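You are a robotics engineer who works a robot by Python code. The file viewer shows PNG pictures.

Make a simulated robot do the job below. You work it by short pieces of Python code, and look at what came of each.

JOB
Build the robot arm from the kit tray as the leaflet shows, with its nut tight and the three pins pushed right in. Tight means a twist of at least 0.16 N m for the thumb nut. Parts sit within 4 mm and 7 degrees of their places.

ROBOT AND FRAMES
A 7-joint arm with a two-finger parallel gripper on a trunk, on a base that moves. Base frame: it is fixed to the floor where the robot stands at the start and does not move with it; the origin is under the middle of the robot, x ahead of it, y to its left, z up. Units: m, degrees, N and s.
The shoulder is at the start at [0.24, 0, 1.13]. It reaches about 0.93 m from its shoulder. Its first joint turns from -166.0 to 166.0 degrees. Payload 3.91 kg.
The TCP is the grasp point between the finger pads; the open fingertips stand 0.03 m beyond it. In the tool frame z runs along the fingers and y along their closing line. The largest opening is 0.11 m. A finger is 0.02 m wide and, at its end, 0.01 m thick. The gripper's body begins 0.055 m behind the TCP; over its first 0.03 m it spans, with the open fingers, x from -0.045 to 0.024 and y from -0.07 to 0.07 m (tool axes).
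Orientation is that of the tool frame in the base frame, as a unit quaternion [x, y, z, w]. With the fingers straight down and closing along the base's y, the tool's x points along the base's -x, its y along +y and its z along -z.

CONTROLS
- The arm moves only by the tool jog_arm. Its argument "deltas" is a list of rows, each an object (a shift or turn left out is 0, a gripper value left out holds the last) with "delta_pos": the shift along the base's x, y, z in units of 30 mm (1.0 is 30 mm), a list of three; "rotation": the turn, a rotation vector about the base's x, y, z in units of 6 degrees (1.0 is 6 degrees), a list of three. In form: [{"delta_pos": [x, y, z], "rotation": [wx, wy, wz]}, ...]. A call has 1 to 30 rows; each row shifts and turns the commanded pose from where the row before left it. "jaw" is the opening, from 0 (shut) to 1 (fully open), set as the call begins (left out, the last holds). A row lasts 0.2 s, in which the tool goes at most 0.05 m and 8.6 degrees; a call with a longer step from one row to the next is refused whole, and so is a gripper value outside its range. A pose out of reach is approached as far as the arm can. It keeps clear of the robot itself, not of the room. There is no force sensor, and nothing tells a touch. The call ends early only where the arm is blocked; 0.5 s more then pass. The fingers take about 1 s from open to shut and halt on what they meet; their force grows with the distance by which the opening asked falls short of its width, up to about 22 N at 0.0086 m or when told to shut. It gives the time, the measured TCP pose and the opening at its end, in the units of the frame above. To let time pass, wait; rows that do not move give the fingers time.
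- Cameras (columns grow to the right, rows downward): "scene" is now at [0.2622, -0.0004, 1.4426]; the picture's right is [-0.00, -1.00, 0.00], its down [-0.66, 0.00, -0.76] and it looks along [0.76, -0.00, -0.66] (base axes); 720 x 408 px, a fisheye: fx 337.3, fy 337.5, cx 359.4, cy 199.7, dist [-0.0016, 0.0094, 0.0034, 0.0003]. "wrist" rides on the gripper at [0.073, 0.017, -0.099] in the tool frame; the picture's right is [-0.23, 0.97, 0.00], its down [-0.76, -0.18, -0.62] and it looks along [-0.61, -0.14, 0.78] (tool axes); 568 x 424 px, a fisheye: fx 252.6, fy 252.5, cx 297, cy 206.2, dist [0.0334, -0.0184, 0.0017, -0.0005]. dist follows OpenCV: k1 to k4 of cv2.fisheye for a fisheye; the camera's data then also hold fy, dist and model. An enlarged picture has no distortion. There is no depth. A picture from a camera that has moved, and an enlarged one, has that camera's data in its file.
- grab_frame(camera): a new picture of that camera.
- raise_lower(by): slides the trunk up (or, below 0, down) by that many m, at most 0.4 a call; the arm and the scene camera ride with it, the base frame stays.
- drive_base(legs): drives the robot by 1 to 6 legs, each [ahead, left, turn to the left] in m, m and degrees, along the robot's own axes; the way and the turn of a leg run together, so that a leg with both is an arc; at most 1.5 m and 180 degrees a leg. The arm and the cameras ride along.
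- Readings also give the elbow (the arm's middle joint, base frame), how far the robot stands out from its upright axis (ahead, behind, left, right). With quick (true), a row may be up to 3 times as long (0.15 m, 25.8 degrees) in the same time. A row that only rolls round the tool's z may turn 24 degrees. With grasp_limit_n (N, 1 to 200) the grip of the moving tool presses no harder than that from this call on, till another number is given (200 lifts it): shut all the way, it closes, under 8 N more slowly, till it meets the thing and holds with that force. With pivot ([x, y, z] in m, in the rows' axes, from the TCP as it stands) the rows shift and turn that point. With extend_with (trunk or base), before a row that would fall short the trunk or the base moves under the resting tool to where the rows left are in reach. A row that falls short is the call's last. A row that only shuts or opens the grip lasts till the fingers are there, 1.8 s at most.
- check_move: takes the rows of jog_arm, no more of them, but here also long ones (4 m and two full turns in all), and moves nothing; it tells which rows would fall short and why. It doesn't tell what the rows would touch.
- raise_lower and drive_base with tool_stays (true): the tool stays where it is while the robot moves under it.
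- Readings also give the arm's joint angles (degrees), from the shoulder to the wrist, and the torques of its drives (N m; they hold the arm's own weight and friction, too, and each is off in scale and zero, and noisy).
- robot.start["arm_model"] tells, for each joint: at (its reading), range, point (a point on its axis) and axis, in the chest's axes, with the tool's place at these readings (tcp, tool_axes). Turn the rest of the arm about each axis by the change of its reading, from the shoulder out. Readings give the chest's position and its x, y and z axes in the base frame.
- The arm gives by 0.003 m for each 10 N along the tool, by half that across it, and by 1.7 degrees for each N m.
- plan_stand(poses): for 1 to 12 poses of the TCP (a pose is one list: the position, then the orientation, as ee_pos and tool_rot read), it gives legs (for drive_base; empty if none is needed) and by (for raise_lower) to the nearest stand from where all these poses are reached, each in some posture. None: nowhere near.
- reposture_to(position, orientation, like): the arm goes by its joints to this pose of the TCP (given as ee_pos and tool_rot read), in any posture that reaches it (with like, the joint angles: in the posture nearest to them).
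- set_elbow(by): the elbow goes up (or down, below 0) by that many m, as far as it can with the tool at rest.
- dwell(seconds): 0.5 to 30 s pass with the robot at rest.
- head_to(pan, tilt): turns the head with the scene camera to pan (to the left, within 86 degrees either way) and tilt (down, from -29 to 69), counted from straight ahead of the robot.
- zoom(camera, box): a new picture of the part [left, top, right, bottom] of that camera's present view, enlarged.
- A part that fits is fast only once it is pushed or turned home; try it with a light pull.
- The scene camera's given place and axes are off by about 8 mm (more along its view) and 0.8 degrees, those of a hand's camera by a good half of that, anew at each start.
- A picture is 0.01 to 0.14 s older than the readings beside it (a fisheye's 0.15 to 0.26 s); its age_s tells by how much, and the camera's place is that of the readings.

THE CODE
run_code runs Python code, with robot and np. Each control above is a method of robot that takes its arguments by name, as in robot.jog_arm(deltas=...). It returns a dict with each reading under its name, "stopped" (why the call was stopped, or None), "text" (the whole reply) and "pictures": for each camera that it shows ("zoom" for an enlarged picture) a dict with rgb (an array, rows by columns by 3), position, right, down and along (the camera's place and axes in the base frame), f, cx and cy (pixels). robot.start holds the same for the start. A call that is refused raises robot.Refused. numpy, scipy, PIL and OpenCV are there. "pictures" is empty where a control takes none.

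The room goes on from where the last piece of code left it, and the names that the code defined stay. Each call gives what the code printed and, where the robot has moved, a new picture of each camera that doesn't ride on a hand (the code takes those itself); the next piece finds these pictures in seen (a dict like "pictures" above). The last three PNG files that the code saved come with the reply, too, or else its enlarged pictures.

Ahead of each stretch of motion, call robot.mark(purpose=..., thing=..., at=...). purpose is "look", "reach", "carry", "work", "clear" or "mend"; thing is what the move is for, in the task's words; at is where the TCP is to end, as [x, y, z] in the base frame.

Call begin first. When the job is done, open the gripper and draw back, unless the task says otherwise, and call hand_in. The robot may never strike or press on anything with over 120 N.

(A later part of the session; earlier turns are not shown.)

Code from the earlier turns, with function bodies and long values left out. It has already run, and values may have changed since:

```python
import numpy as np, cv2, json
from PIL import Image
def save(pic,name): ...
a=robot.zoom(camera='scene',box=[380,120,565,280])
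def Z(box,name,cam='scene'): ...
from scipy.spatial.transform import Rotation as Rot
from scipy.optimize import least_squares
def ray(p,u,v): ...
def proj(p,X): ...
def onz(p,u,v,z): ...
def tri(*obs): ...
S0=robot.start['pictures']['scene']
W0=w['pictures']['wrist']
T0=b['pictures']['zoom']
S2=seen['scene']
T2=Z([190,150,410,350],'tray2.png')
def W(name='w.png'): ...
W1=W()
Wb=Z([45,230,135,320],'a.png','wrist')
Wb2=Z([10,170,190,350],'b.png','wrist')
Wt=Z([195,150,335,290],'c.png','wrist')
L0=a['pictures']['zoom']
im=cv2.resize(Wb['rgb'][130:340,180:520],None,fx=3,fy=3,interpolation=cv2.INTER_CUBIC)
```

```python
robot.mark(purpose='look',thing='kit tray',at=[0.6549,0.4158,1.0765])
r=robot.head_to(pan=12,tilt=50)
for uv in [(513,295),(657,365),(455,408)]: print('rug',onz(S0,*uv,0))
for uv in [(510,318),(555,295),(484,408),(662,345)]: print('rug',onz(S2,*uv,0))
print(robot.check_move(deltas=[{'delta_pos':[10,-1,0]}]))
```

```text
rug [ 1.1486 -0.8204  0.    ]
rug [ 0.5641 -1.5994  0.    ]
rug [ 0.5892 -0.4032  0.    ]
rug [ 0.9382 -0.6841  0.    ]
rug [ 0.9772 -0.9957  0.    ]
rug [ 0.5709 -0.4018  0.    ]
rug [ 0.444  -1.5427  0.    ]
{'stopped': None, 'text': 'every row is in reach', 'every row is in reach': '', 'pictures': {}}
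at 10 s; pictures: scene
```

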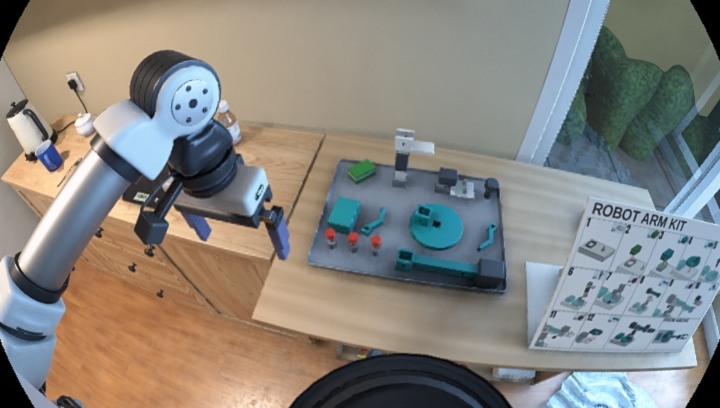

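```python
from PIL import ImageDraw
S4=seen['scene']; R4=r
def show(p,name,box=None,size=1100,segs=None,pts=None,grid=True,gamma=1.0):
    im=p['rgb']; H,Wd=im.shape[:2]
    if box is None: box=[0,0,Wd,H]
    x0,y0,x1,y1=box; s=size/max(x1-x0,y1-y0)
    M=np.array([[s,0,-x0*s],[0,s,-y0*s]],float)
    o=cv2.warpAffine(im,M,(int((x1-x0)*s),int((y1-y0)*s)),flags=cv2.INTER_CUBIC)
    if gamma!=1: o=(255*(o/255.)**gamma).astype(np.uint8)
    I=Image.fromarray(o); d=ImageDraw.Draw(I,'RGBA')
    if grid:
        st=[q for q in (5,10,20,50,100) if q*s>=70][0]
        for x in range(int(np.ceil(x0/st))*st,int(x1),st):
            d.text(((x-x0)*s+2,2),str(x),fill=(255,255,0,255))
            for y in range(int(np.ceil(y0/st))*st,int(y1),st):
                X,Y=(x-x0)*s,(y-y0)*s; d.line([X-3,Y,X+3,Y],fill=(255,255,0,170)); d.line([X,Y-3,X,Y+3],fill=(255,255,0,170))
        for y in range(int(np.ceil(y0/st))*st,int(y1),st): d.text((2,(y-y0)*s+2),str(y),fill=(255,255,0,255))
    if segs is not None:
        for sg in segs:
            A,B=np.array(sg[0]),np.array(sg[1]); P=proj(p,A+np.linspace(0,1,6)[:,None]*(B-A))
            d.line([((u-x0)*s,(v-y0)*s) for u,v in P],fill=(255,0,255,200) if len(sg)<3 else sg[2],width=1)
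    if pts is not None:
        for u,v in proj(p,pts):
            X,Y=(u-x0)*s,(v-y0)*s; d.ellipse([X-3,Y-3,X+3,Y+3],outline=(255,0,0,255))
    I.save(name)
def ZZ(box,cam='scene'):
    return robot.zoom(camera=cam,box=[float(x) for x in box])['pictures']['zoom']
T4=ZZ([300,110,520,330]); show(T4,'a.png')
H4=ZZ([120,40,320,270]); show(H4,'b.png')
L4=ZZ([510,180,720,390]); show(L4,'c.png')
T4a=ZZ([305,150,425,270]);T4b=ZZ([390,180,510,300]);T4c=ZZ([380,115,500,235])
W4=robot.grab_frame(camera='wrist')['pictures']['wrist']
print(r['text'])
```

```text
clock: 9.7
ee_pos: [0.6549, 0.4158, 1.0765]
tool_rot: [-0.059, 0.998, 0.0, 0.0]
width: 0.1099
joint angles: [-113.9, 93.4, 62.8, 134.9, 67.7, 106.3, 154.9]
joint torques: [-0.58, 12.37, -6.43, -2.82, -0.01, 0.0, -0.02]
elbow: [0.3207, 0.4927, 1.1675]
trunk travel left (down, up): [-0.645, 0.038]
robot x, y, heading: [0.2381, 0.1404, 6.7]
stands out: [0.495, 0.34, 0.411, 0.34]
chest position: [0.3758, 0.1576, 1.1295]
chest axes: [[0.993, 0.1184, 0.0], [-0.1184, 0.993, 0.0], [0.0, 0.0, 1.0]]
head pan, tilt: [12.0, 49.9]
at 10 s; pictures: a.png, b.png, c.png
```

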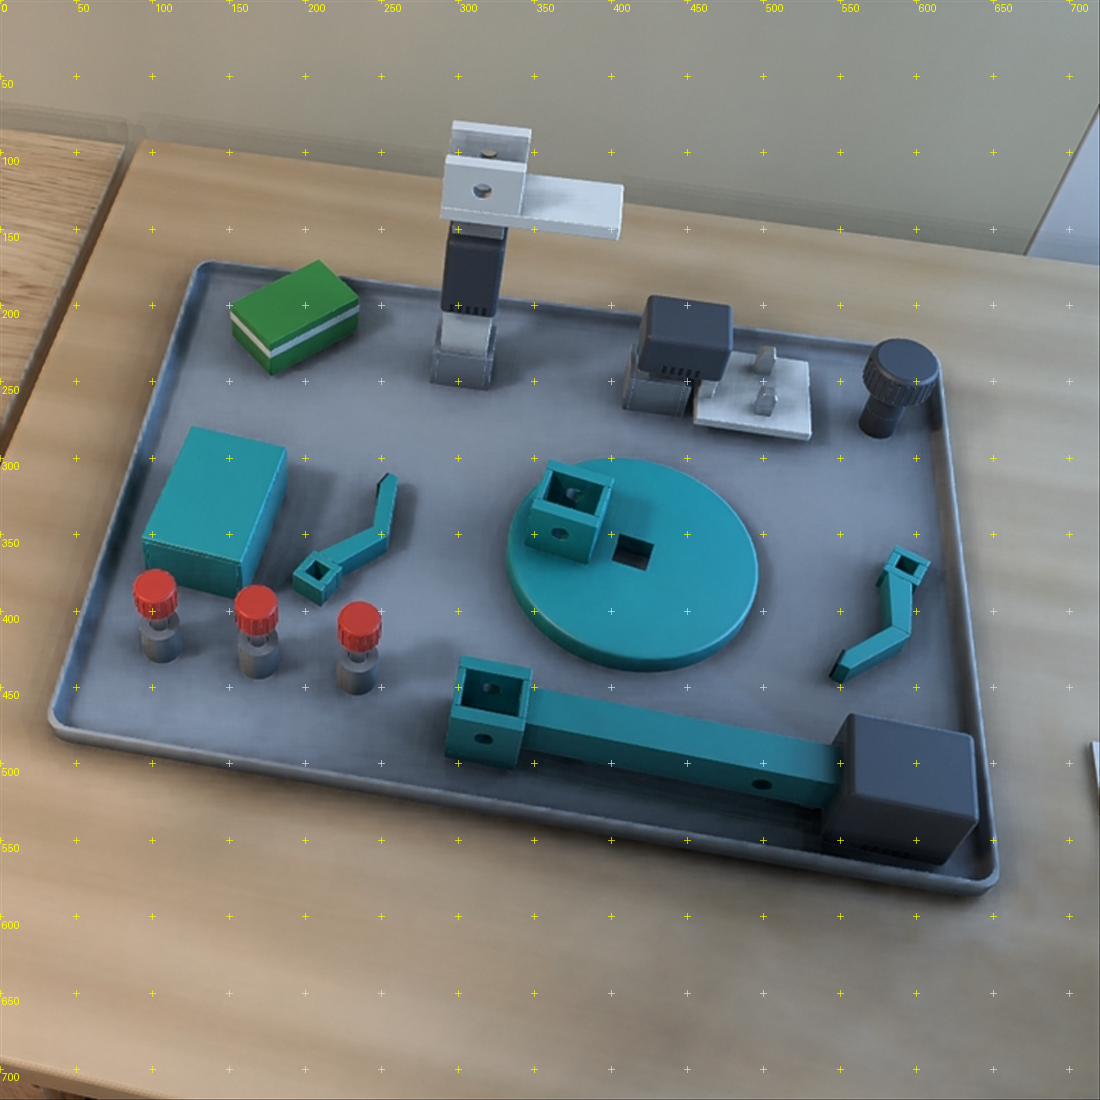

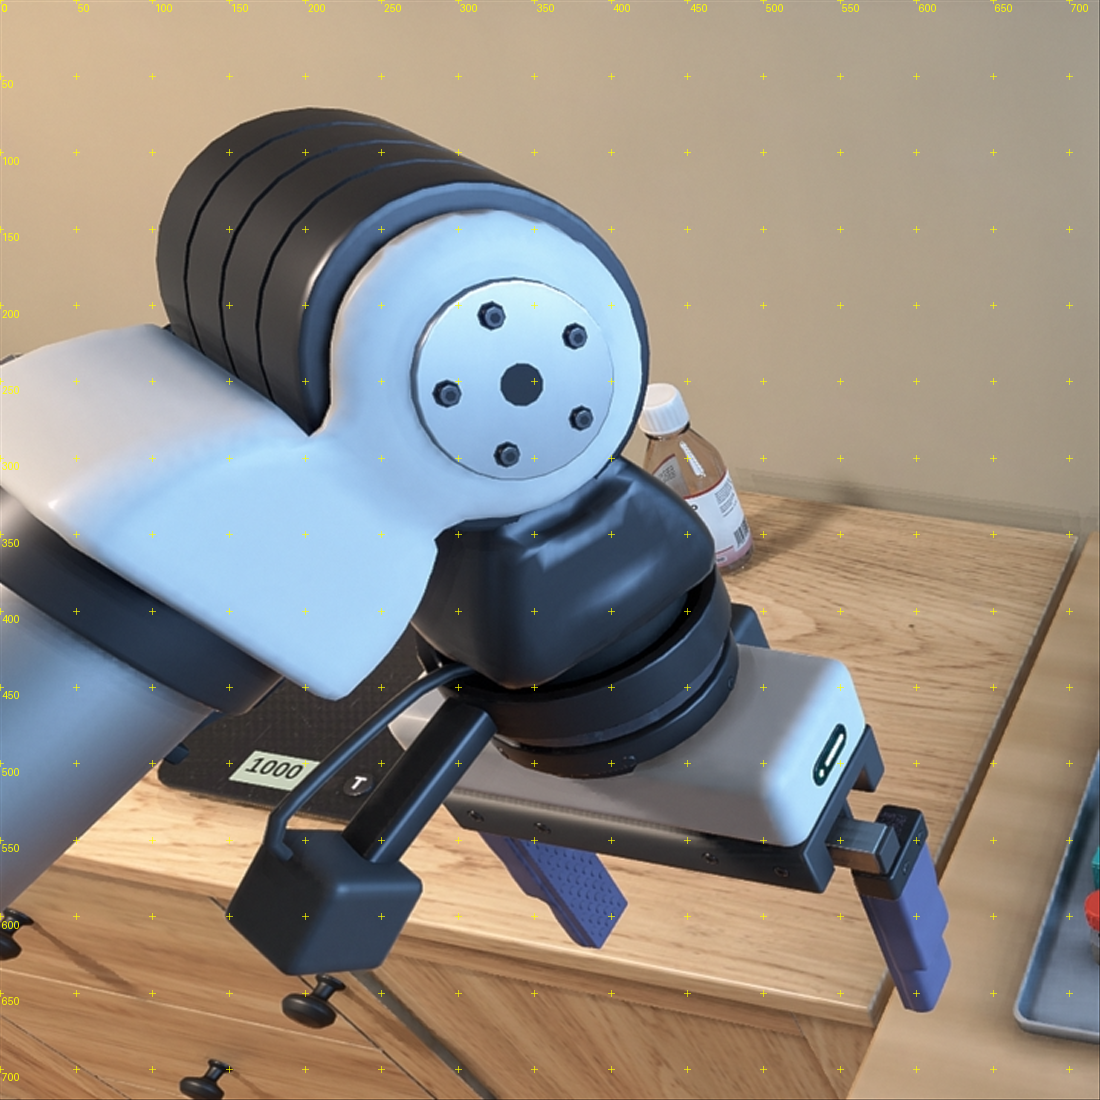

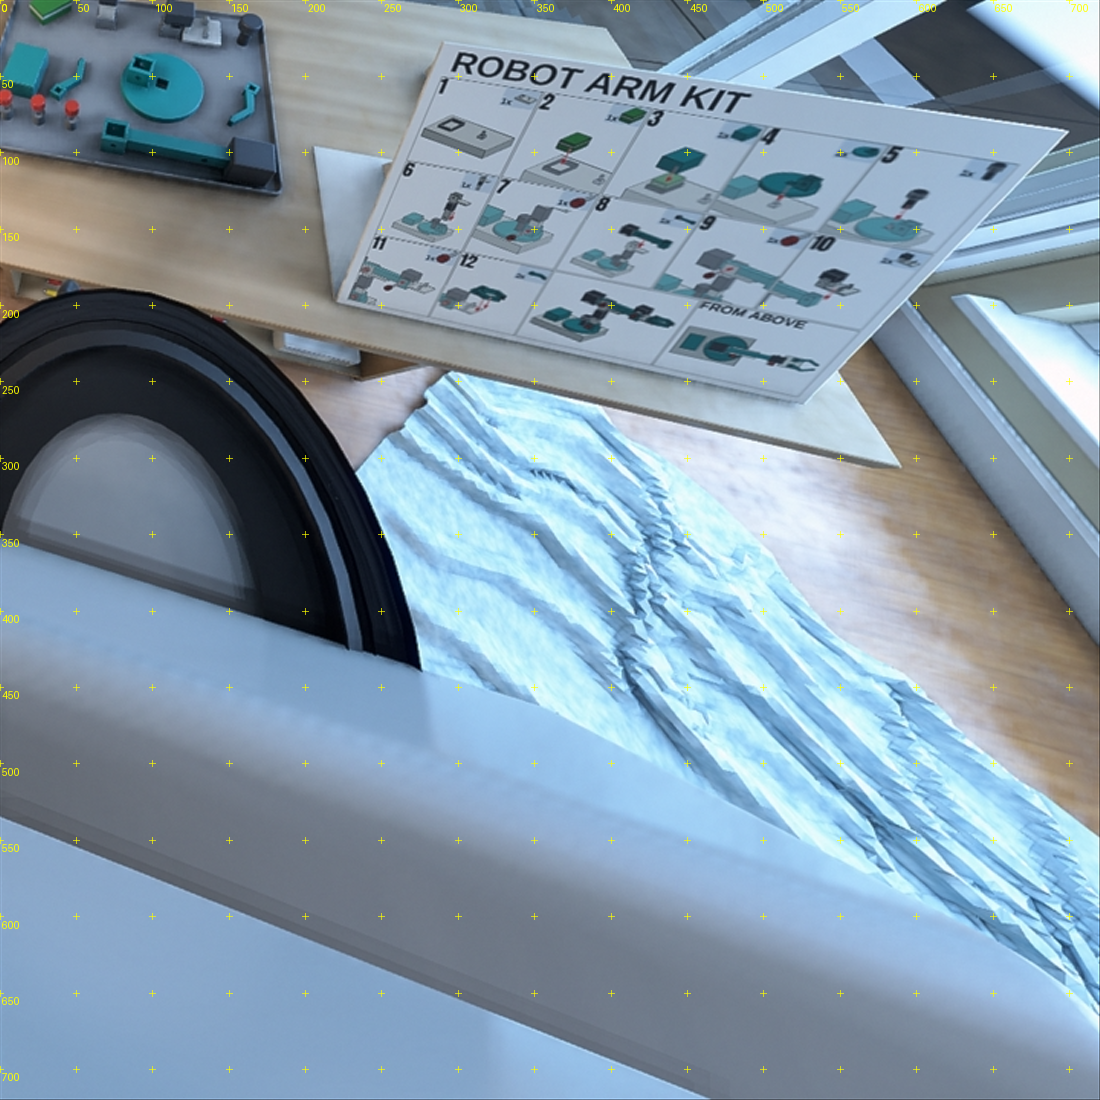

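```python
for uv in [(55,65),(193,94),(163,207),(62,172),(125,80)]: print('rug',onz(W0,*uv,0))
for uv in [(75,33),(143,52),(130,118)]: print('rug1',onz(W1,*uv,0))
for uv in [(212,148),(263,130),(180,68),(240,38)]: print('caster',onz(Wb2,*uv,0.03))
show(T0,'a.png',[40,140,690,620],size=1400)
show(T2,'b.png',[50,80,700,640],size=1400)
show(Wt,'c.png',size=1100)
```

```text
rug [-0.0597 -1.1062  0.    ]
rug [ 0.5016 -0.3011  0.    ]
rug [ 1.0933 -0.8256  0.    ]
rug [ 0.5858 -1.5685  0.    ]
rug [ 0.2852 -0.6386  0.    ]
rug1 [ 0.2082 -0.7247  0.    ]
rug1 [ 0.4932 -0.3073  0.    ]
rug1 [ 0.8058 -0.5099  0.    ]
caster [0.3892 0.0055 0.03  ]
caster [0.352  0.3292 0.03  ]
caster [ 0.113  -0.0267  0.03  ]
caster [0.0726 0.2838 0.03  ]
at 10 s; pictures: a.png, b.png, c.png
```

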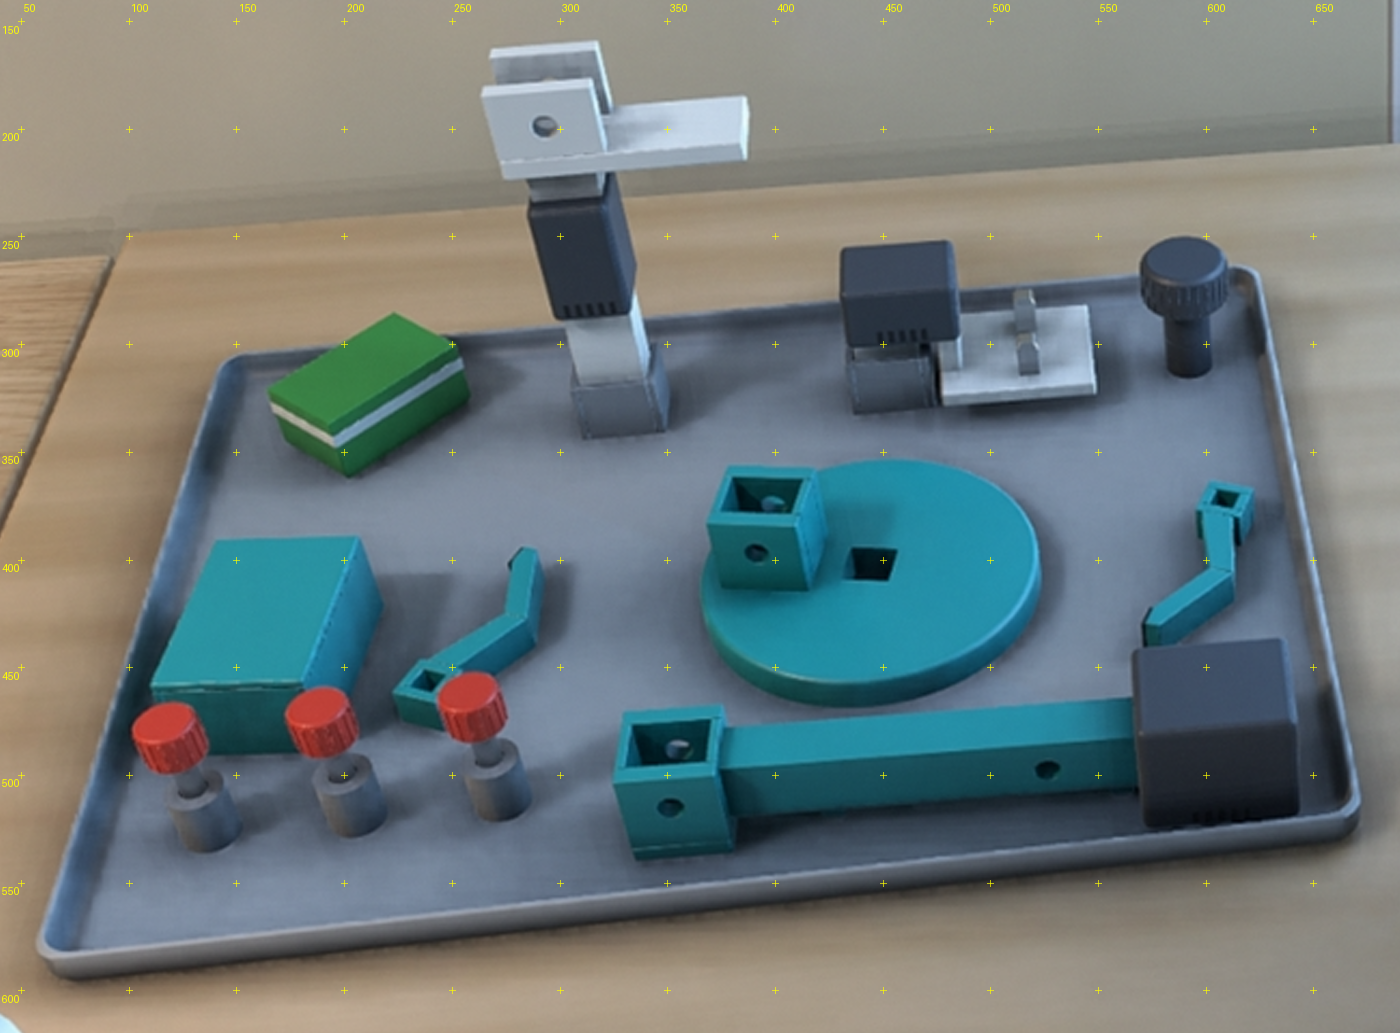

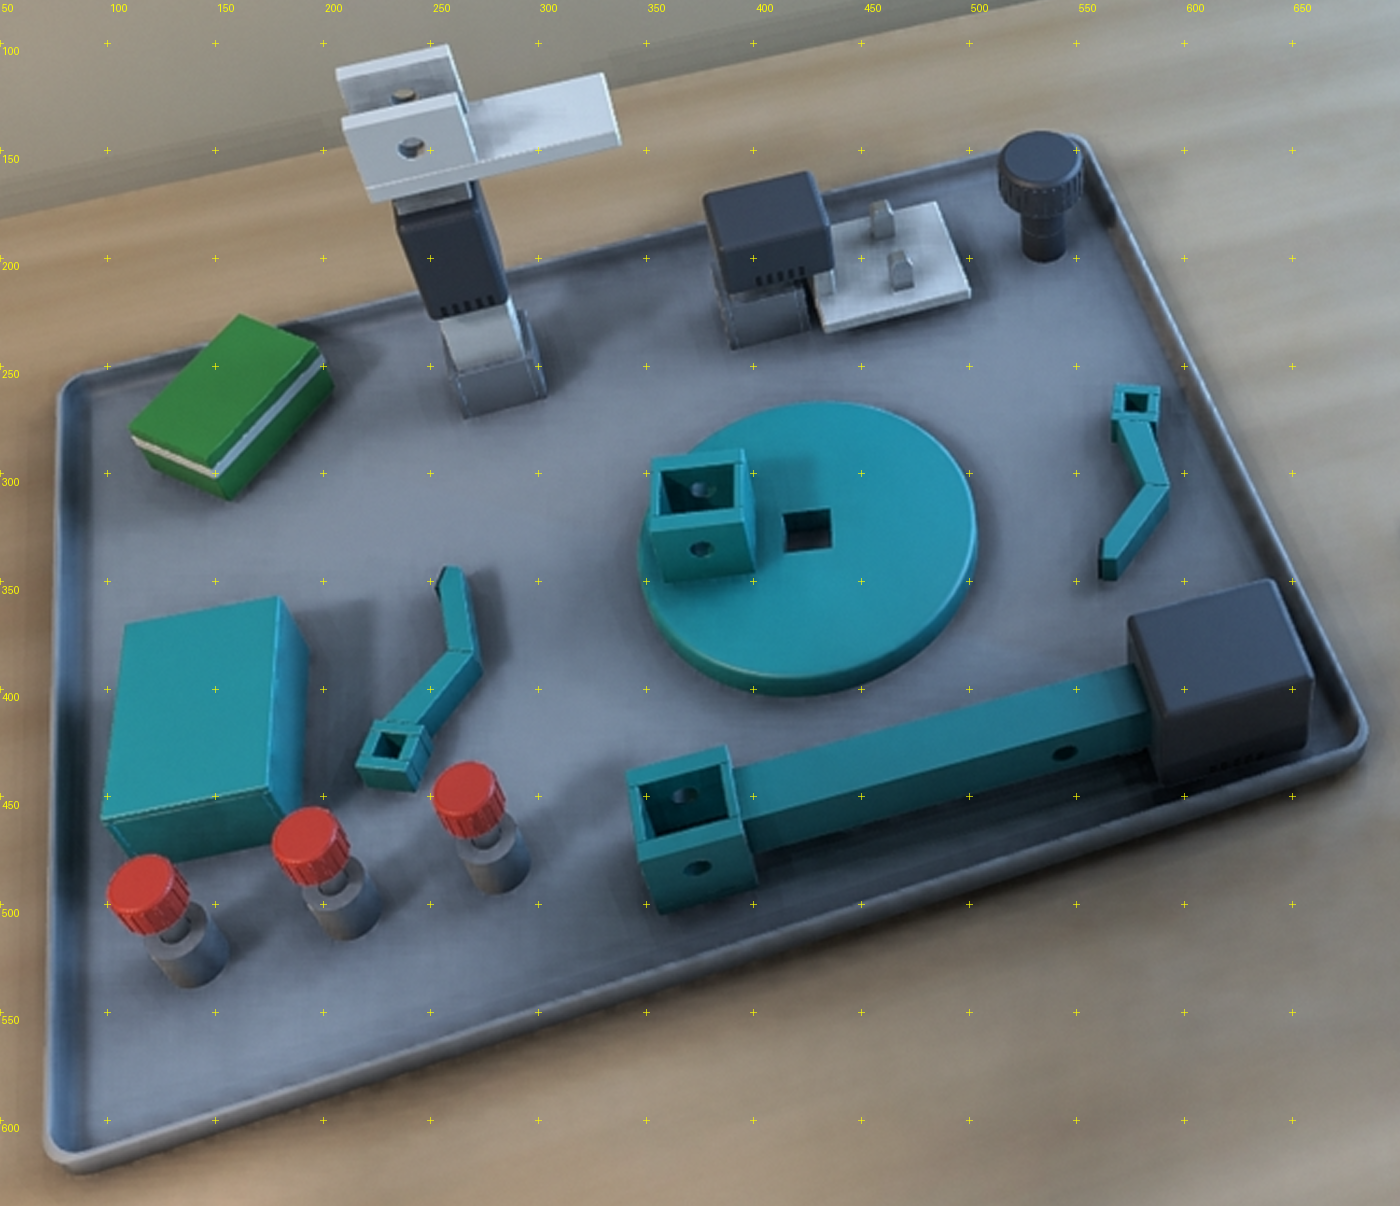

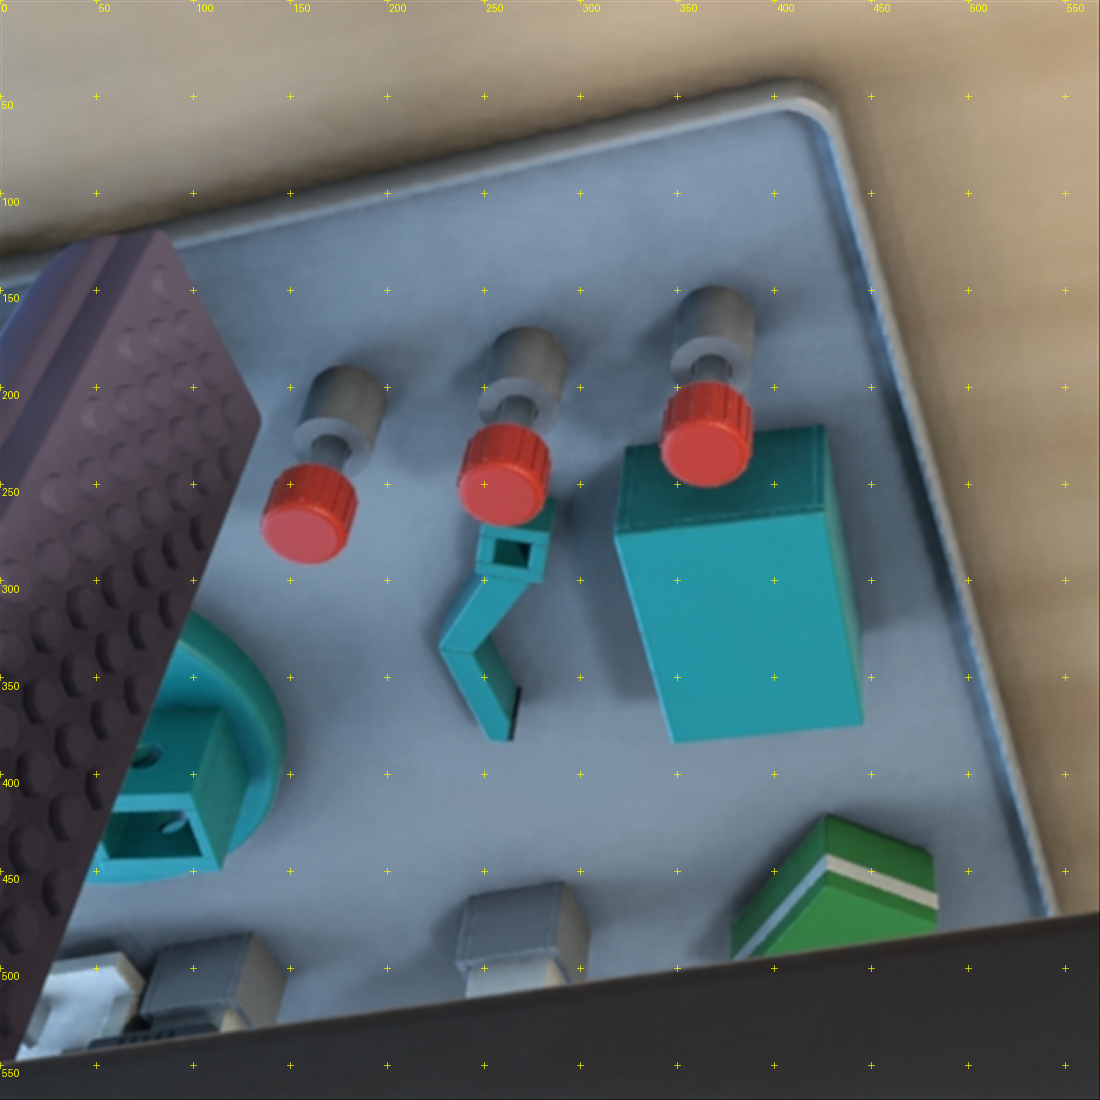

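```python
def cv(d,box,size):
    s=size/max(box[2]-box[0],box[3]-box[1]); return {k:(box[0]+u/s,box[1]+v/s) for k,(u,v) in d.items()}
OBS=[]  # (cam, pic, dict, sigma_px)
OBS.append(('s',T0,cv(dict(bF=(394,313),bL=(269,394),bN=(333,430),bNb=(348,477),cFL=(215,540),cFR=(358,537),cNL=(154,685),cNR=(302,681),hFL=(853,548),hFR=(898,548),hNR=(890,580),hNL=(843,581),sFL=(727,466),sFR=(815,468),sNR=(797,524),sNL=(708,522),colh=(544,126),shFR=(746,96),shNRb=(747,158),ash=(669,806),ah=(1047,770),aFL=(623,713),aFR=(724,706),aNL=(613,781),aNR=(718,774),nut=(1184,258),p1=(167,722),p2=(319,707),p3=(470,691),fL=(430,681),fR=(1226,499),wFR=(1087,306),wNR=(1096,385)),[40,140,690,620],1400),1.0))
OBS.append(('s',T2,cv(dict(bF=(241,314),bL=(130,424),bN=(214,462),bNb=(229,500),cFL=(125,624),cFR=(277,597),cNL=(102,819),cNR=(266,788),hFL=(784,513),hFR=(831,508),hNR=(832,546),hNL=(784,552),sFL=(651,458),sFR=(742,449),sNR=(744,519),sNL=(651,529),colh=(411,147),shFR=(603,73),shNRb=(621,145),ash=(697,867),ah=(1064,752),aFL=(626,773),aFR=(726,745),aNL=(638,853),aNR=(742,823),nut=(1040,154),p1=(143,879),p2=(307,832),p3=(465,786),fL=(389,744),fR=(1136,402),wFR=(936,202),wNR=(970,289)),[50,80,700,640],1400),1.0))
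OBS.append(('s',T4,cv(dict(bF=(319,260),bL=(231,306),bN=(270,344),bNb=(272,375),cFL=(192,427),cFR=(287,448),cNL=(143,539),cNR=(243,562),hFL=(620,534),hFR=(654,541),hNR=(647,571),hNL=(611,564),sFL=(549,461),sFR=(613,474),sNR=(598,524),sNL=(531,510),colh=(482,190),shFR=(623,185),shNRb=(619,238),ash=(483,738),ah=(761,784),aFL=(460,656),aFR=(532,668),aNL=(451,708),aNR=(524,720),nut=(903,360),p1=(154,586),p2=(256,602),p3=(360,618),fL=(318,570),fR=(908,565),wFR=(809,362),wNR=(811,433)),[0,0,720,720],1100),1.0))
OBS.append(('w',Wt,cv(dict(p1=(706,453),p2=(501,494),p3=(303,533),cNL=(826,511),cNR=(615,535),cFR=(674,743),cFL=(863,723),fL=(511,553),bNb=(829,815),bN=(826,883),sNL=(191,795),sFL=(222,868)),[0,0,568,568],1100),1.0))
OBS.append(('s',L0,dict(Lbl=(31,603),Lbr=(637,543),Ltl=(11,138),Ltr=(666,96)),1.5))
OBS.append(('s',L4,cv(dict(Ltl=(443,42),Ltr=(1068,130),Lbr=(804,403),Lbl=(336,300),foot=(314,147),CBR=(607,29),CFR=(901,466)),[0,0,720,720],1100),1.5))
OBS.append(('s',S0,dict(foot=(377,214),CFR=(570,259)),1.0))
OBS.append(('s',S2,dict(foot=(409,245),CFR=(611,260),CBR=(501,132),Ltl=(436,165),Ltr=(599,132)),1.0))
OBS.append(('w',Wb,dict(Ltl=(80,473),CBR=(377,334)),3.0))
# mount frame of each picture (zooms may be re-aimed, so keep the parent camera's axes)
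def axes(p): return np.stack([p['right'],p['down'],p['along']],1)
for n in ['T0','T2','T4','L0','L4','Wt','Wb','Wb2','H4']: print(n,globals()[n]['along'],globals()[n]['cx'],globals()[n]['cy'],globals()[n]['f'])
print(S0['along'],S2['along'],S4['along'],W1['along'],W4['along'],W1['position'],W4['position'])
```

```text
T0 [ 0.7552 -0.0034 -0.6555] 664.2 389.0 1187.6
T2 [ 0.6822 -0.1348 -0.7186] 565.2 186.5 953.6
T4 [ 0.6092  0.2072 -0.7655] 185.2 288.1 976.1
L0 [ 0.7552 -0.0034 -0.6555] -67.7 358.7 1104.6
L4 [ 0.6092  0.2072 -0.7655] 30.8 30.8 321.4
Wt [ 0.6195 -0.0688 -0.782 ] 418.2 225.0 945.3
Wb [ 0.6195 -0.0688 -0.782 ] 1005.9 24.3 593.3
Wb2 [ 0.6195 -0.0688 -0.782 ] 283.8 283.8 132.4
H4 [ 0.6092  0.2072 -0.7655] 791.6 511.8 812.7
[ 0.7552 -0.0034 -0.6555] [ 0.6822 -0.1348 -0.7186] [ 0.6092  0.2072 -0.7655] [ 0.6195 -0.0688 -0.782 ] [ 0.6195 -0.0688 -0.782 ] [0.5807 0.4241 1.1759] [0.5807 0.4241 1.1759]
at 10 s; pictures: none, as the robot has not moved
```

```python
def corr(p,e):
    A=axes(p); # orthonormalise
    U_,_,Vt=np.linalg.svd(A); A=U_@Vt
    B=A@Rot.from_rotvec(e[:3]).as_matrix(); q=dict(p)
    q['position']=np.array(p['position'])+A@e[3:]; q['right'],q['down'],q['along']=B[:,0],B[:,1],B[:,2]; return q
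def pose(r):
    return np.array(r['ee_pos'],float),Rot.from_quat(r['tool_rot']).as_matrix()
P4,Rm4=pose(R4)
KNOWN=[('s',H4,P4+Rm4@np.array([-0.01,0.055,0.03]),(627/1.5278,904/1.5278),3.),('s',H4,P4+Rm4@np.array([0.01,0.055,0.03]),(599/1.5278,948/1.5278),3.)]
def BA(OBS,KNOWN,extra=None,verbose=True):
    names={}
    for c,p,d,s in OBS:
        for k,uv in d.items(): names.setdefault(k,[]).append((p,*uv))
    names={k:v for k,v in names.items() if len(v)>1}; keys=list(names)
    X0=np.array([tri(*names[k])[0] for k in keys]); idx={k:i for i,k in enumerate(keys)}
    def f(x):
        E={'s':x[:6],'w':x[6:12]}; X=x[12:].reshape(-1,3); r=[]
        for c,p,d,s in OBS:
            ks=[k for k in d if k in idx]
            if not ks: continue
            r.append(((proj(corr(p,E[c]),X[[idx[k] for k in ks]])-np.array([d[k] for k in ks]))/s).ravel())
        for c,p,Xk,uv,s in KNOWN: r.append((proj(corr(p,E[c]),Xk)[0]-uv)/s)
        r.append(x[:3]/np.radians(0.5)); r.append(x[3:6]/np.array([.004,.004,.007])); r.append(x[6:9]/np.radians(0.3)); r.append(x[9:12]/np.array([.0025,.0025,.004]))
        if extra: r.append(extra({k:X[i] for k,i in idx.items()}))
        return np.concatenate(r)
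    s=least_squares(f,np.r_[np.zeros(12),X0.ravel()],x_scale='jac',loss='soft_l1',f_scale=1.5)
    C=np.linalg.pinv(s.jac.T@s.jac); sd=np.sqrt(np.diag(C))
    X={k:s.x[12+3*i:15+3*i] for k,i in idx.items()}
    if verbose:
        print('rms',np.sqrt(np.mean(s.fun**2)),'max',np.abs(s.fun).max())
        print('scene',np.degrees(s.x[:3]),s.x[3:6]*1e3,'sd',np.degrees(sd[:3]),sd[3:6]*1e3)
        print('wrist',np.degrees(s.x[6:9]),s.x[9:12]*1e3,'sd',np.degrees(sd[6:9]),sd[9:12]*1e3)
    return s.x[:6],s.x[6:12],X
def extra(X):
    r=[]
    for g in (['bF','bL','bN'],['cFL','cFR','cNL','cNR'],['hFL','hFR','hNR','hNL'],['sFL','sFR','sNR','sNL'],['p1','p2','p3'],['fL','fR'],['Ltl','Ltr'],['Lbl','Lbr'],['CBR','CFR'],['aFL','aFR','aNL','aNR']):
        z=np.array([X[k][2] for k in g]); r+=list((z-z.mean())/0.0005)
    return np.array(r)
ES,EW,XB=BA(OBS,KNOWN,extra)
for k,v in XB.items(): print(k,v)
```

```text
rms 0.6297246064746498 max 2.6490778412707527
scene [-0.485  -0.8898  0.1275] [-1.5253  4.3077 14.3442] sd [0.1226 0.0627 0.0664] [1.3461 1.3739 1.7132]
wrist [ 0.337  -0.0766 -0.1188] [-6.3293 -1.6597  5.5425] sd [0.2169 0.2048 0.133 ] [1.9931 1.6244 2.4375]
bF [1.0538 0.3738 0.8531]
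bL [1.0063 0.4068 0.853 ]
bN [0.9853 0.3768 0.8531]
bNb [0.9858 0.3778 0.8296]
cFL [0.916  0.3934 0.8603]
cFR [0.9179 0.3458 0.8602]
cNL [0.847  0.3908 0.8599]
cNR [0.8485 0.3432 0.8601]
hFL [0.9357 0.1837 0.8381]
hFR [0.9356 0.1677 0.8381]
hNR [0.9187 0.1682 0.8382]
hNL [0.9184 0.1846 0.8381]
sFL [0.9441 0.2239 0.8681]
sFR [0.9438 0.1937 0.8681]
sNR [0.9141 0.1948 0.8682]
sNL [0.915  0.2251 0.8682]
colh [1.0084 0.2816 0.9649]
shFR [1.0479 0.2226 0.9515]
shNRb [1.0181 0.218  0.9452]
ash [0.8021 0.218  0.8517]
ah [0.8216 0.1043 0.8462]
aFL [0.8326 0.2368 0.8601]
aFR [0.8364 0.2062 0.86  ]
aNL [0.8057 0.2339 0.86  ]
aNR [0.8095 0.2031 0.8598]
nut [1.0587 0.0728 0.8727]
p1 [0.8151 0.3697 0.8758]
p2 [0.8214 0.3251 0.8757]
p3 [0.8277 0.2805 0.8756]
fL [0.8681 0.3128 0.8408]
fR [0.9583 0.0544 0.8407]
wFR [1.0733 0.1127 0.8408]
wNR [1.0274 0.1058 0.838 ]
Lbl [ 0.7131 -0.055   0.8222]
Lbr [ 0.7626 -0.4773  0.8221]
Ltl [ 0.8632 -0.0398  1.0852]
Ltr [ 0.9117 -0.4582  1.0849]
foot [ 0.9044 -0.0351  0.8213]
CBR [ 1.273  -0.471   0.8205]
CFR [ 0.7339 -0.5335  0.8205]
at 10 s; pictures: none, as the robot has not moved
```

```python
TH=np.radians(6.6); RT=Rot.from_euler('z',TH).as_matrix()
def uvz(X): return np.asarray(X)@RT
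def xyz(Uv): return np.asarray(Uv,float)@RT.T
for k in ['Lbl','Lbr','Ltl','Ltr','foot','CBR','CFR','p1','p2','p3','colh','ash','ah','nut']: print(k,uvz(XB[k]))
Wbc=corr(Wb,EW)
pk=lambda u,v:(180+u/3,130+v/3)
for n,uv in [('near-left bottom',(595,115)),('far-left bottom',(912,338))]:
    print(n,uvz(onz(Wbc,*pk(*uv),0.8205)))
print('gusset',uvz(onz(Wbc,424,118,0.824)))
for n,uv in [('plate near-left top',(522,188)),('far-left top',(855,410)),('far right',(385,473)),('right edge',(92,320)),('stud',(335,385)),('frame NL',(565,264)),('frame FL',(732,372)),('frame NR',(445,283))]:
    print(n,uvz(onz(Wbc,*pk(*uv),0.8445)))
show(corr(H4,ES),'a.png',segs=[(P4+Rm4@np.array(a_),P4+Rm4@np.array(b_)) for a_,b_ in [((0.024,-.07,-.055),(0.024,.07,-.055)),((0.024,-.07,-.055),(-.045,-.07,-.055)),((0.024,-.07,-.085),(-.045,-.07,-.085)),((0.024,-.07,-.085),(0.024,.07,-.085)),((0.024,-.07,-.085),(0.024,-.07,-.055)),((0,0,-.25),(0,0,.03)),((.01,-.055,.03),(-.01,-.055,.03)),((.01,-.055,.03),(.01,-.055,-.055)),((.073,.017,-.099),(.093,.017,-.099)),((.073,.017,-.099),(.073,.037,-.099)),((.073,.017,-.099),(.073,.017,-.119))]])
```

```text
Lbl [ 0.7021 -0.1366  0.8222]
Lbr [ 0.7026 -0.5618  0.8221]
Ltl [ 0.8529 -0.1387  1.0852]
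Ltr [ 0.853  -0.56    1.0849]
foot [ 0.8944 -0.1389  0.8213]
CBR [ 1.2104 -0.6142  0.8205]
CFR [ 0.6677 -0.6143  0.8205]
p1 [0.8521 0.2736 0.8758]
p2 [0.8533 0.2286 0.8757]
p3 [0.8545 0.1835 0.8756]
colh [1.0341 0.1638 0.9649]
ash [0.8218 0.1243 0.8517]
ah [0.8282 0.0092 0.8462]
nut [ 1.06   -0.0494  0.8727]
near-left bottom [ 0.9319 -0.323   0.8205]
far-left bottom [ 1.0598 -0.3205  0.8205]
gusset [ 0.8815 -0.2199  0.824 ]
plate near-left top [ 0.9349 -0.3285  0.8445]
far-left top [ 1.0638 -0.3276  0.8445]
far right [ 1.0628 -0.5266  0.8445]
right edge [ 0.9621 -0.5289  0.8445]
stud [ 1.0114 -0.4884  0.8445]
frame NL [ 0.9703 -0.3501  0.8445]
frame FL [ 1.0343 -0.3495  0.8445]
frame NR [ 0.9704 -0.3967  0.8445]
at 10 s; pictures: a.png
```

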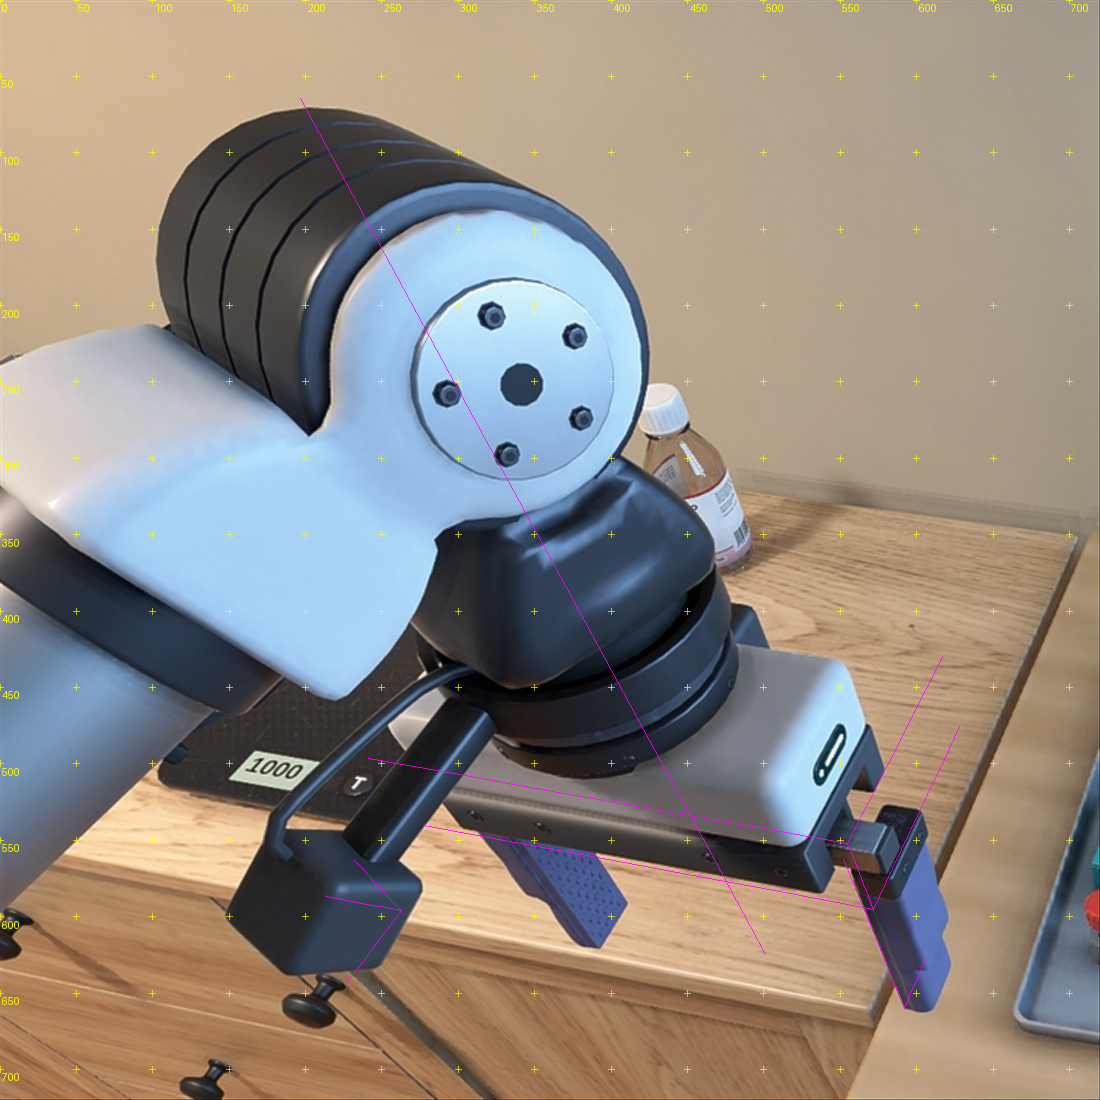

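```python
AM=robot.start['arm_model']; Q0=np.array(AM['at']); AP=np.array(AM['point']); AA=np.array(AM['axis']); AA=AA/np.linalg.norm(AA,axis=1)[:,None]; RNG=np.array(AM['range'])
TA=np.array(AM['tool_axes']).T
def fk(q):
    R=np.eye(3); t=np.zeros(3); pts=[];ax=[]
    for i in range(7):
        pts.append(R@AP[i]+t); ax.append(R@AA[i])
        Ri=Rot.from_rotvec(AA[i]*np.radians(q[i]-Q0[i])).as_matrix()
        t=t+R@(AP[i]-Ri@AP[i]); R=R@Ri
    return R@np.array(AM['tcp'])+t,R@TA,np.array(pts),np.array(ax)
def Rz(a): return Rot.from_euler('z',a,degrees=True).as_matrix()
def Ry(a): return Rot.from_euler('y',a,degrees=True).as_matrix()
def Rx(a): return Rot.from_euler('x',a,degrees=True).as_matrix()
RD=np.diag([-1.,1,-1])
def down(yaw): return Rz(yaw)@RD   # yaw in counter frame; 0 = camera toward robot
def swivel_ik(P,R,sh,psi):
    # P,R in counter frame (robot square to it); sh shoulder; psi 0 = elbow left level, 90 = up
    Wp=P-R[:,2]*0.205; d=Wp-sh; L=np.linalg.norm(d)
    if L>0.722: return None
    n=d/L; l=np.cross([0,0,1],n); l/=np.linalg.norm(l); u=np.cross(n,l)
    E=sh+d/2+np.sqrt(0.3615**2-L*L/4)*(np.cos(np.radians(psi))*l+np.sin(np.radians(psi))*u)
    ch=sh-np.array([0.1,0,0]); best=None
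    def f(q):
        p,Rr,pt,_=fk(q); return np.r_[(p+ch-P)*100,Rot.from_matrix(Rr@R.T).as_rotvec()*20,(pt[3]+ch-E)*20]
    for q0 in ([-40,105,90,90,60,80,100],[-40,105,90,90,60,80,-60],[-60,100,60,90,-60,60,0]):
        s=least_squares(f,q0)
        q=(s.x+180)%360-180
        if s.cost<0.01 and q[3]>0 and q[1]>0:
            if q[5]<0: q[5]*=-1; q[4]=(q[4]+360)%360-180; q[6]=(q[6]+360)%360-180
            return q.round(0),E
    return None
SH=np.array([0.54,-0.15,1.165])
for n,P,R in [('board',[1.056,0.2556,0.87],down(-41)),('frame',[0.998,-0.372,0.885],down(0)),('stud',[0.998,-0.465,0.92],down(0)),('pin2',[0.938,-0.497,1.015],down(0)),('pin3',[0.976,-0.612,1.015],down(0)),('finger',[0.998,-0.66,1.01],down(0)),('pinpick',[0.833,0.27,0.875],Ry(-85)@RD),('pinpick3',[0.833,0.18,0.875],Ry(-85)@RD),('disc',[0.95,0.10,0.88],down(0)),('beam',[0.825,0.03,0.865],down(90))]:
    for psi in (30,60):
        print(n,psi,swivel_ik(np.array(P),R,SH,psi))
```

```text
board 30 (array([ -63.,   97.,  120.,   59.,   67.,   69., -128.]), array([0.7282, 0.1575, 1.1917]))
board 60 (array([ -53.,  108.,  149.,   59.,   36.,   57., -118.]), array([0.7667, 0.1202, 1.2442]))
frame 30 (array([-18., 107., 117., 101.,  77.,  62., 105.]), array([ 0.8816, -0.0711,  1.2531]))
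frame 60 (array([ -2., 124., 143., 101.,  49.,  41., 118.]), array([ 0.8532, -0.1607,  1.3451]))
stud 30 (array([ -6., 108., 115.,  90.,  71.,  66., 103.]), array([ 0.8888, -0.1479,  1.2598]))
stud 60 (array([  9., 124., 143.,  90.,  42.,  48., 117.]), array([ 0.846 , -0.2207,  1.3439]))
pin2 30 (array([ -5., 116., 106.,  97.,  65.,  72.,  96.]), array([ 0.8691, -0.155 ,  1.3145]))
pin2 60 (array([  9., 135., 135.,  97.,  37.,  55., 112.]), array([ 0.803 , -0.2165,  1.4039]))
pin3 30 (array([ 16., 110., 113.,  68.,  62.,  78., 104.]), array([ 0.8603, -0.2744,  1.2774]))
pin3 60 (array([ 27., 123., 143.,  68.,  33.,  66., 116.]), array([ 0.8112, -0.3133,  1.3395]))
finger 30 (array([ 27., 105., 116.,  48.,  61.,  82., 111.]), array([ 0.8386, -0.337 ,  1.246 ]))
finger 60 (array([ 35., 114., 147.,  48.,  31.,  74., 120.]), array([ 0.806 , -0.3623,  1.2869]))
pinpick 30 (array([-120.,   89.,  133.,  102.,  -56.,   39.,  -17.]), array([0.3808, 0.1734, 1.1375]))
pinpick 60 (array([-102.,  103.,  154.,  102.,  -82.,   60.,   -6.]), array([0.4833, 0.2032, 1.217 ]))
pinpick3 30 (array([-123.,   90.,  137.,  117.,  -71.,   36.,    5.]), array([0.3668, 0.1664, 1.1416]))
pinpick3 60 (array([-101.,  105.,  156.,  117.,  -91.,   62.,   10.]), array([0.4857, 0.2025, 1.2241]))
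disc 30 (array([-78., 107., 117., 107.,  79.,  60., 158.]), array([0.6432, 0.1841, 1.2568]))
disc 60 (array([-61., 126., 142., 107.,  53.,  38., 171.]), array([0.7079, 0.1089, 1.3533]))
beam 30 (array([-90., 110., 118., 133.,  94.,  57.,  50.]), array([0.5725, 0.1945, 1.2697]))
beam 60 (array([-70., 131., 140., 133.,  80.,  29.,  52.]), array([0.6609, 0.1134, 1.3811]))
at 10 s; pictures: none, as the robot has not moved
```

```python
from scipy.spatial.transform import Slerp
# wrist camera mount from the start picture
_A=axes(W0); _U,_,_V=np.linalg.svd(_A); MR=TA.T@(_U@_V); MT=TA.T@(W0['position']-np.array(robot.start['ee_pos']))
print(MR,MT)
LAST=R4
def upd(r):
    global LAST; LAST=r; return r
def cur():
    P,R=pose(LAST); return uvz(P),RT.T@R
def yaw_of(R): return np.degrees(np.arctan2(R[1,1]*0-R[0,1],R[1,1]))%360
def st():
    P,R=cur(); print('t',LAST['clock'],'P',P,'yaw %.2f'%yaw_of(R),'z-axis',R[:,2],'w',LAST['width'],'stop',LAST['stopped'],'\n  q',LAST['joint angles'],'elbow',uvz(LAST['elbow']),'chestz',LAST['chest position'][2],'\n  tq',LAST['joint torques'])
def toC(p):
    q=dict(p)
    for k in ('position','right','down','along'): q[k]=uvz(p[k])
    return q
def mark(purpose,thing,at): robot.mark(purpose=purpose,thing=thing,at=[float(round(x,4)) for x in xyz(at)])
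def plan(wps,v=0.2,w=40,rad=0.05,ramp=0.5,start=None):
    P0,R0=start or cur(); Ps=[P0]+[np.array(p,float) for p,_ in wps]; Rs=[R0]
    for _,R in wps: Rs.append(Rs[-1] if R is None else R)
    n=len(Ps); ss=np.linspace(0,n-1,200*(n-1)+1)
    X=np.stack([np.interp(ss,range(n),[p[i] for p in Ps]) for i in range(3)],1)
    for k in range(1,n-1):
        l0=np.linalg.norm(Ps[k]-Ps[k-1]); l1=np.linalg.norm(Ps[k+1]-Ps[k])
        if min(l0,l1)<1e-4: continue
        rr=rad[k-1] if hasattr(rad,'__len__') else rad
        f0=min(0.5,rr/l0); f1=min(0.5,rr/l1)
        if f0<=0: continue
        A=Ps[k]+(Ps[k-1]-Ps[k])*f0; B=Ps[k]+(Ps[k+1]-Ps[k])*f1
        m=(ss>k-f0)&(ss<k+f1); t=np.where(ss[m]<k,0.5*(ss[m]-k+f0)/f0,0.5+0.5*(ss[m]-k)/f1)[:,None]
        X[m]=(1-t)**2*A+2*t*(1-t)*Ps[k]+t*t*B
    sl=Slerp(range(n),Rot.from_matrix(np.array(Rs))); Q=sl(ss)
    vv=np.array(v if hasattr(v,'__len__') else [v]*(n-1))[np.minimum(ss[:-1].astype(int),n-2)]
    dt=np.maximum(np.linalg.norm(np.diff(X,axis=0),axis=1)/vv,np.degrees((Q[1:]*Q[:-1].inv()).magnitude())/w)+1e-9
    tau=np.r_[0,np.cumsum(dt)]; T=tau[-1]; rp=min(ramp,T); N=max(1,int(np.ceil((T+rp)/0.2)))
    tt=np.linspace(0,T+rp,N+1)
    g=np.where(tt<rp,tt**2/(2*rp),np.where(tt>T,T-(T+rp-tt)**2/(2*rp),tt-rp/2))
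    s=np.interp(g,tau,ss); s[-1]=n-1
    Xs=np.stack([np.interp(s,ss,X[:,i]) for i in range(3)],1); Qs=sl(s)
    dP=xyz(np.diff(Xs,axis=0))/0.03; dR=xyz(np.degrees((Qs[1:]*Qs[:-1].inv()).as_rotvec()))/6
    return [{'delta_pos':[float(x) for x in a_],'rotation':[float(x) for x in b_]} for a_,b_ in zip(dP,dR)],Xs,Qs
def go(wps,jaw=None,lim=None,quiet=False,**kw):
    rows,Xs,Qs=plan(wps,**kw)
    for i in range(0,len(rows),30):
        ar=dict(deltas=rows[i:i+30])
        if jaw is not None: ar['jaw']=float(min(1,max(0,jaw/0.11)))
        if lim is not None: ar['grasp_limit_n']=lim
        r=upd(robot.jog_arm(**ar))
        if r['stopped']: print('STOPPED',r['text']); break
    if not quiet:
        st(); P,R=cur(); print('  rows',len(rows),'err mm',((P-Xs[-1])*1e3).round(1),'deg',np.degrees((Rot.from_matrix(R)*Qs[-1].inv()).as_rotvec()).round(2))
    return r
def chk(wps,**kw):
    rows,Xs,Qs=plan(wps,**kw); print(len(rows),'rows:',robot.check_move(deltas=rows[:30])['text'])
def grip(wd,lim=None):
    ar=dict(deltas=[{}],jaw=float(min(1,max(0,wd/0.11))))
    if lim is not None: ar['grasp_limit_n']=lim
    r=upd(robot.jog_arm(**ar)); st(); return r
robot.mark(purpose='reach',thing='green board',at=[0.6549,0.4158,1.11])
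r=robot.head_to(pan=12,tilt=55)
d=xyz([0.30,-0.15,0])[:2]-np.array([0.2381,0.1404]); d=Rz(-6.7)[:2,:2]@d; print(d)
r=upd(robot.drive_base(legs=[[float(d[0]),float(d[1]),-0.1]],tool_stays=True)); print(r['text'])
if not r['stopped']:
    r=upd(robot.raise_lower(by=float(r['trunk travel left (down, up)'][1])-0.002)); print(r['text'])
st()
```

```text
[[-0.2271 -0.7618 -0.6067]
 [ 0.9739 -0.1775 -0.1417]
 [ 0.0003 -0.623   0.7822]] [ 0.071   0.0156 -0.0993]
[ 0.0469 -0.2622]
clock: 12.3
ee_pos: [0.6547, 0.4157, 1.077]
tool_rot: [-0.059, 0.998, 0.0, 0.0]
width: 0.1099
joint angles: [-116.4, 91.6, 63.5, 130.8, 70.8, 108.7, 162.1]
joint torques: [-1.27, 12.24, -6.56, -2.67, 0.09, 0.07, 0.01]
elbow: [0.3152, 0.4452, 1.1528]
trunk travel left (down, up): [-0.645, 0.038]
robot x, y, heading: [0.2503, 0.0993, 6.8]
stands out: [0.485, 0.34, 0.403, 0.34]
chest position: [0.3881, 0.1193, 1.1302]
chest axes: [[0.9929, 0.1185, 0.0001], [-0.1185, 0.9929, -0.0002], [-0.0001, 0.0001, 1.0]]
head pan, tilt: [12.0, 55.0]
cut short: leg 1
clock: 13.3
ee_pos: [0.6547, 0.4163, 1.1121]
tool_rot: [-0.059, 0.998, 0.0, 0.0]
width: 0.1099
joint angles: [-116.4, 91.8, 63.2, 130.6, 70.4, 108.8, 162.2]
joint torques: [-0.05, 13.19, -6.82, -2.55, -0.15, 0.06, -0.03]
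elbow: [0.318, 0.4504, 1.1922]
trunk travel left (down, up): [-0.681, 0.002]
robot x, y, heading: [0.2503, 0.099, 6.8]
stands out: [0.485, 0.34, 0.403, 0.34]
chest position: [0.3884, 0.1191, 1.1624]
chest axes: [[0.993, 0.1185, -0.0001], [-0.1185, 0.993, 0.0], [0.0001, 0.0001, 1.0]]
head pan, tilt: [12.0, 55.0]
t 13.3 P [0.6982 0.3383 1.1121] yaw 0.17 z-axis [ 0.  0. -1.] w 0.1099 stop None 
  q [-116.4, 91.8, 63.2, 130.6, 70.4, 108.8, 162.2] elbow [0.3677 0.4109 1.1922] chestz 1.1624 
  tq [-0.05, 13.19, -6.82, -2.55, -0.15, 0.06, -0.03]
at 13 s; pictures: scene
```

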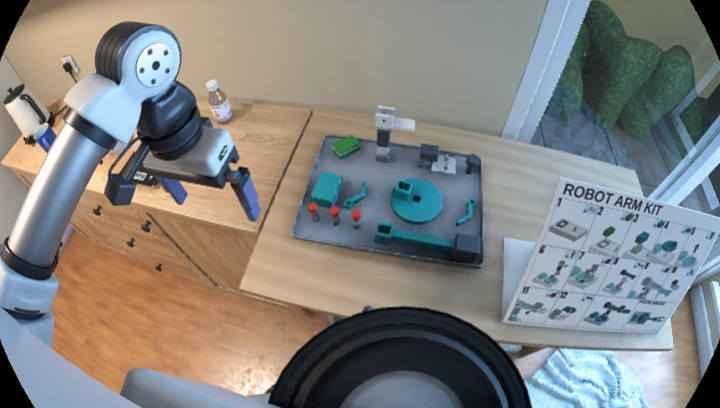

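```python
robot.mark(purpose='reach',thing='green board',at=[0.72,0.2,1.11])
d=xyz([0.30,-0.15,0])[:2]-np.array([0.2503,0.099]); d=Rz(-6.8)[:2,:2]@d; print(d)
r=upd(robot.drive_base(legs=[[float(d[0]),float(d[1]),-0.2]])); print(r['text'])
st()
W5=robot.grab_frame(camera='wrist')['pictures']['wrist']; save(W5,'w.png')
P,R=pose(r); print(R.T@(W5['position']-P))
```

```text
[ 0.0392 -0.2197]
clock: 15.7
ee_pos: [0.719, 0.2064, 1.1123]
tool_rot: [-0.055, 0.998, 0.001, 0.001]
width: 0.1099
joint angles: [-116.4, 91.8, 63.1, 130.5, 70.4, 108.8, 162.2]
joint torques: [-0.51, 12.57, -6.37, -2.38, -0.1, -0.04, -0.02]
elbow: [0.3837, 0.2415, 1.1922]
trunk travel left (down, up): [-0.678, 0.005]
robot x, y, heading: [0.3103, -0.1072, 6.3]
stands out: [0.485, 0.34, 0.403, 0.34]
chest position: [0.452, -0.0917, 1.1618]
chest axes: [[0.9938, 0.1113, -0.0001], [-0.1113, 0.9938, -0.0003], [0.0, 0.0003, 1.0]]
head pan, tilt: [12.0, 55.0]
t 15.7 P [0.738  0.1224 1.1123] yaw 359.71 z-axis [ 0.0021  0.0019 -1.    ] w 0.1099 stop None 
  q [-116.4, 91.8, 63.1, 130.5, 70.4, 108.8, 162.2] elbow [0.4089 0.1958 1.1922] chestz 1.1618 
  tq [-0.51, 12.57, -6.37, -2.38, -0.1, -0.04, -0.02]
[ 0.073   0.015  -0.1002]
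at 16 s; pictures: scene, w.png
```

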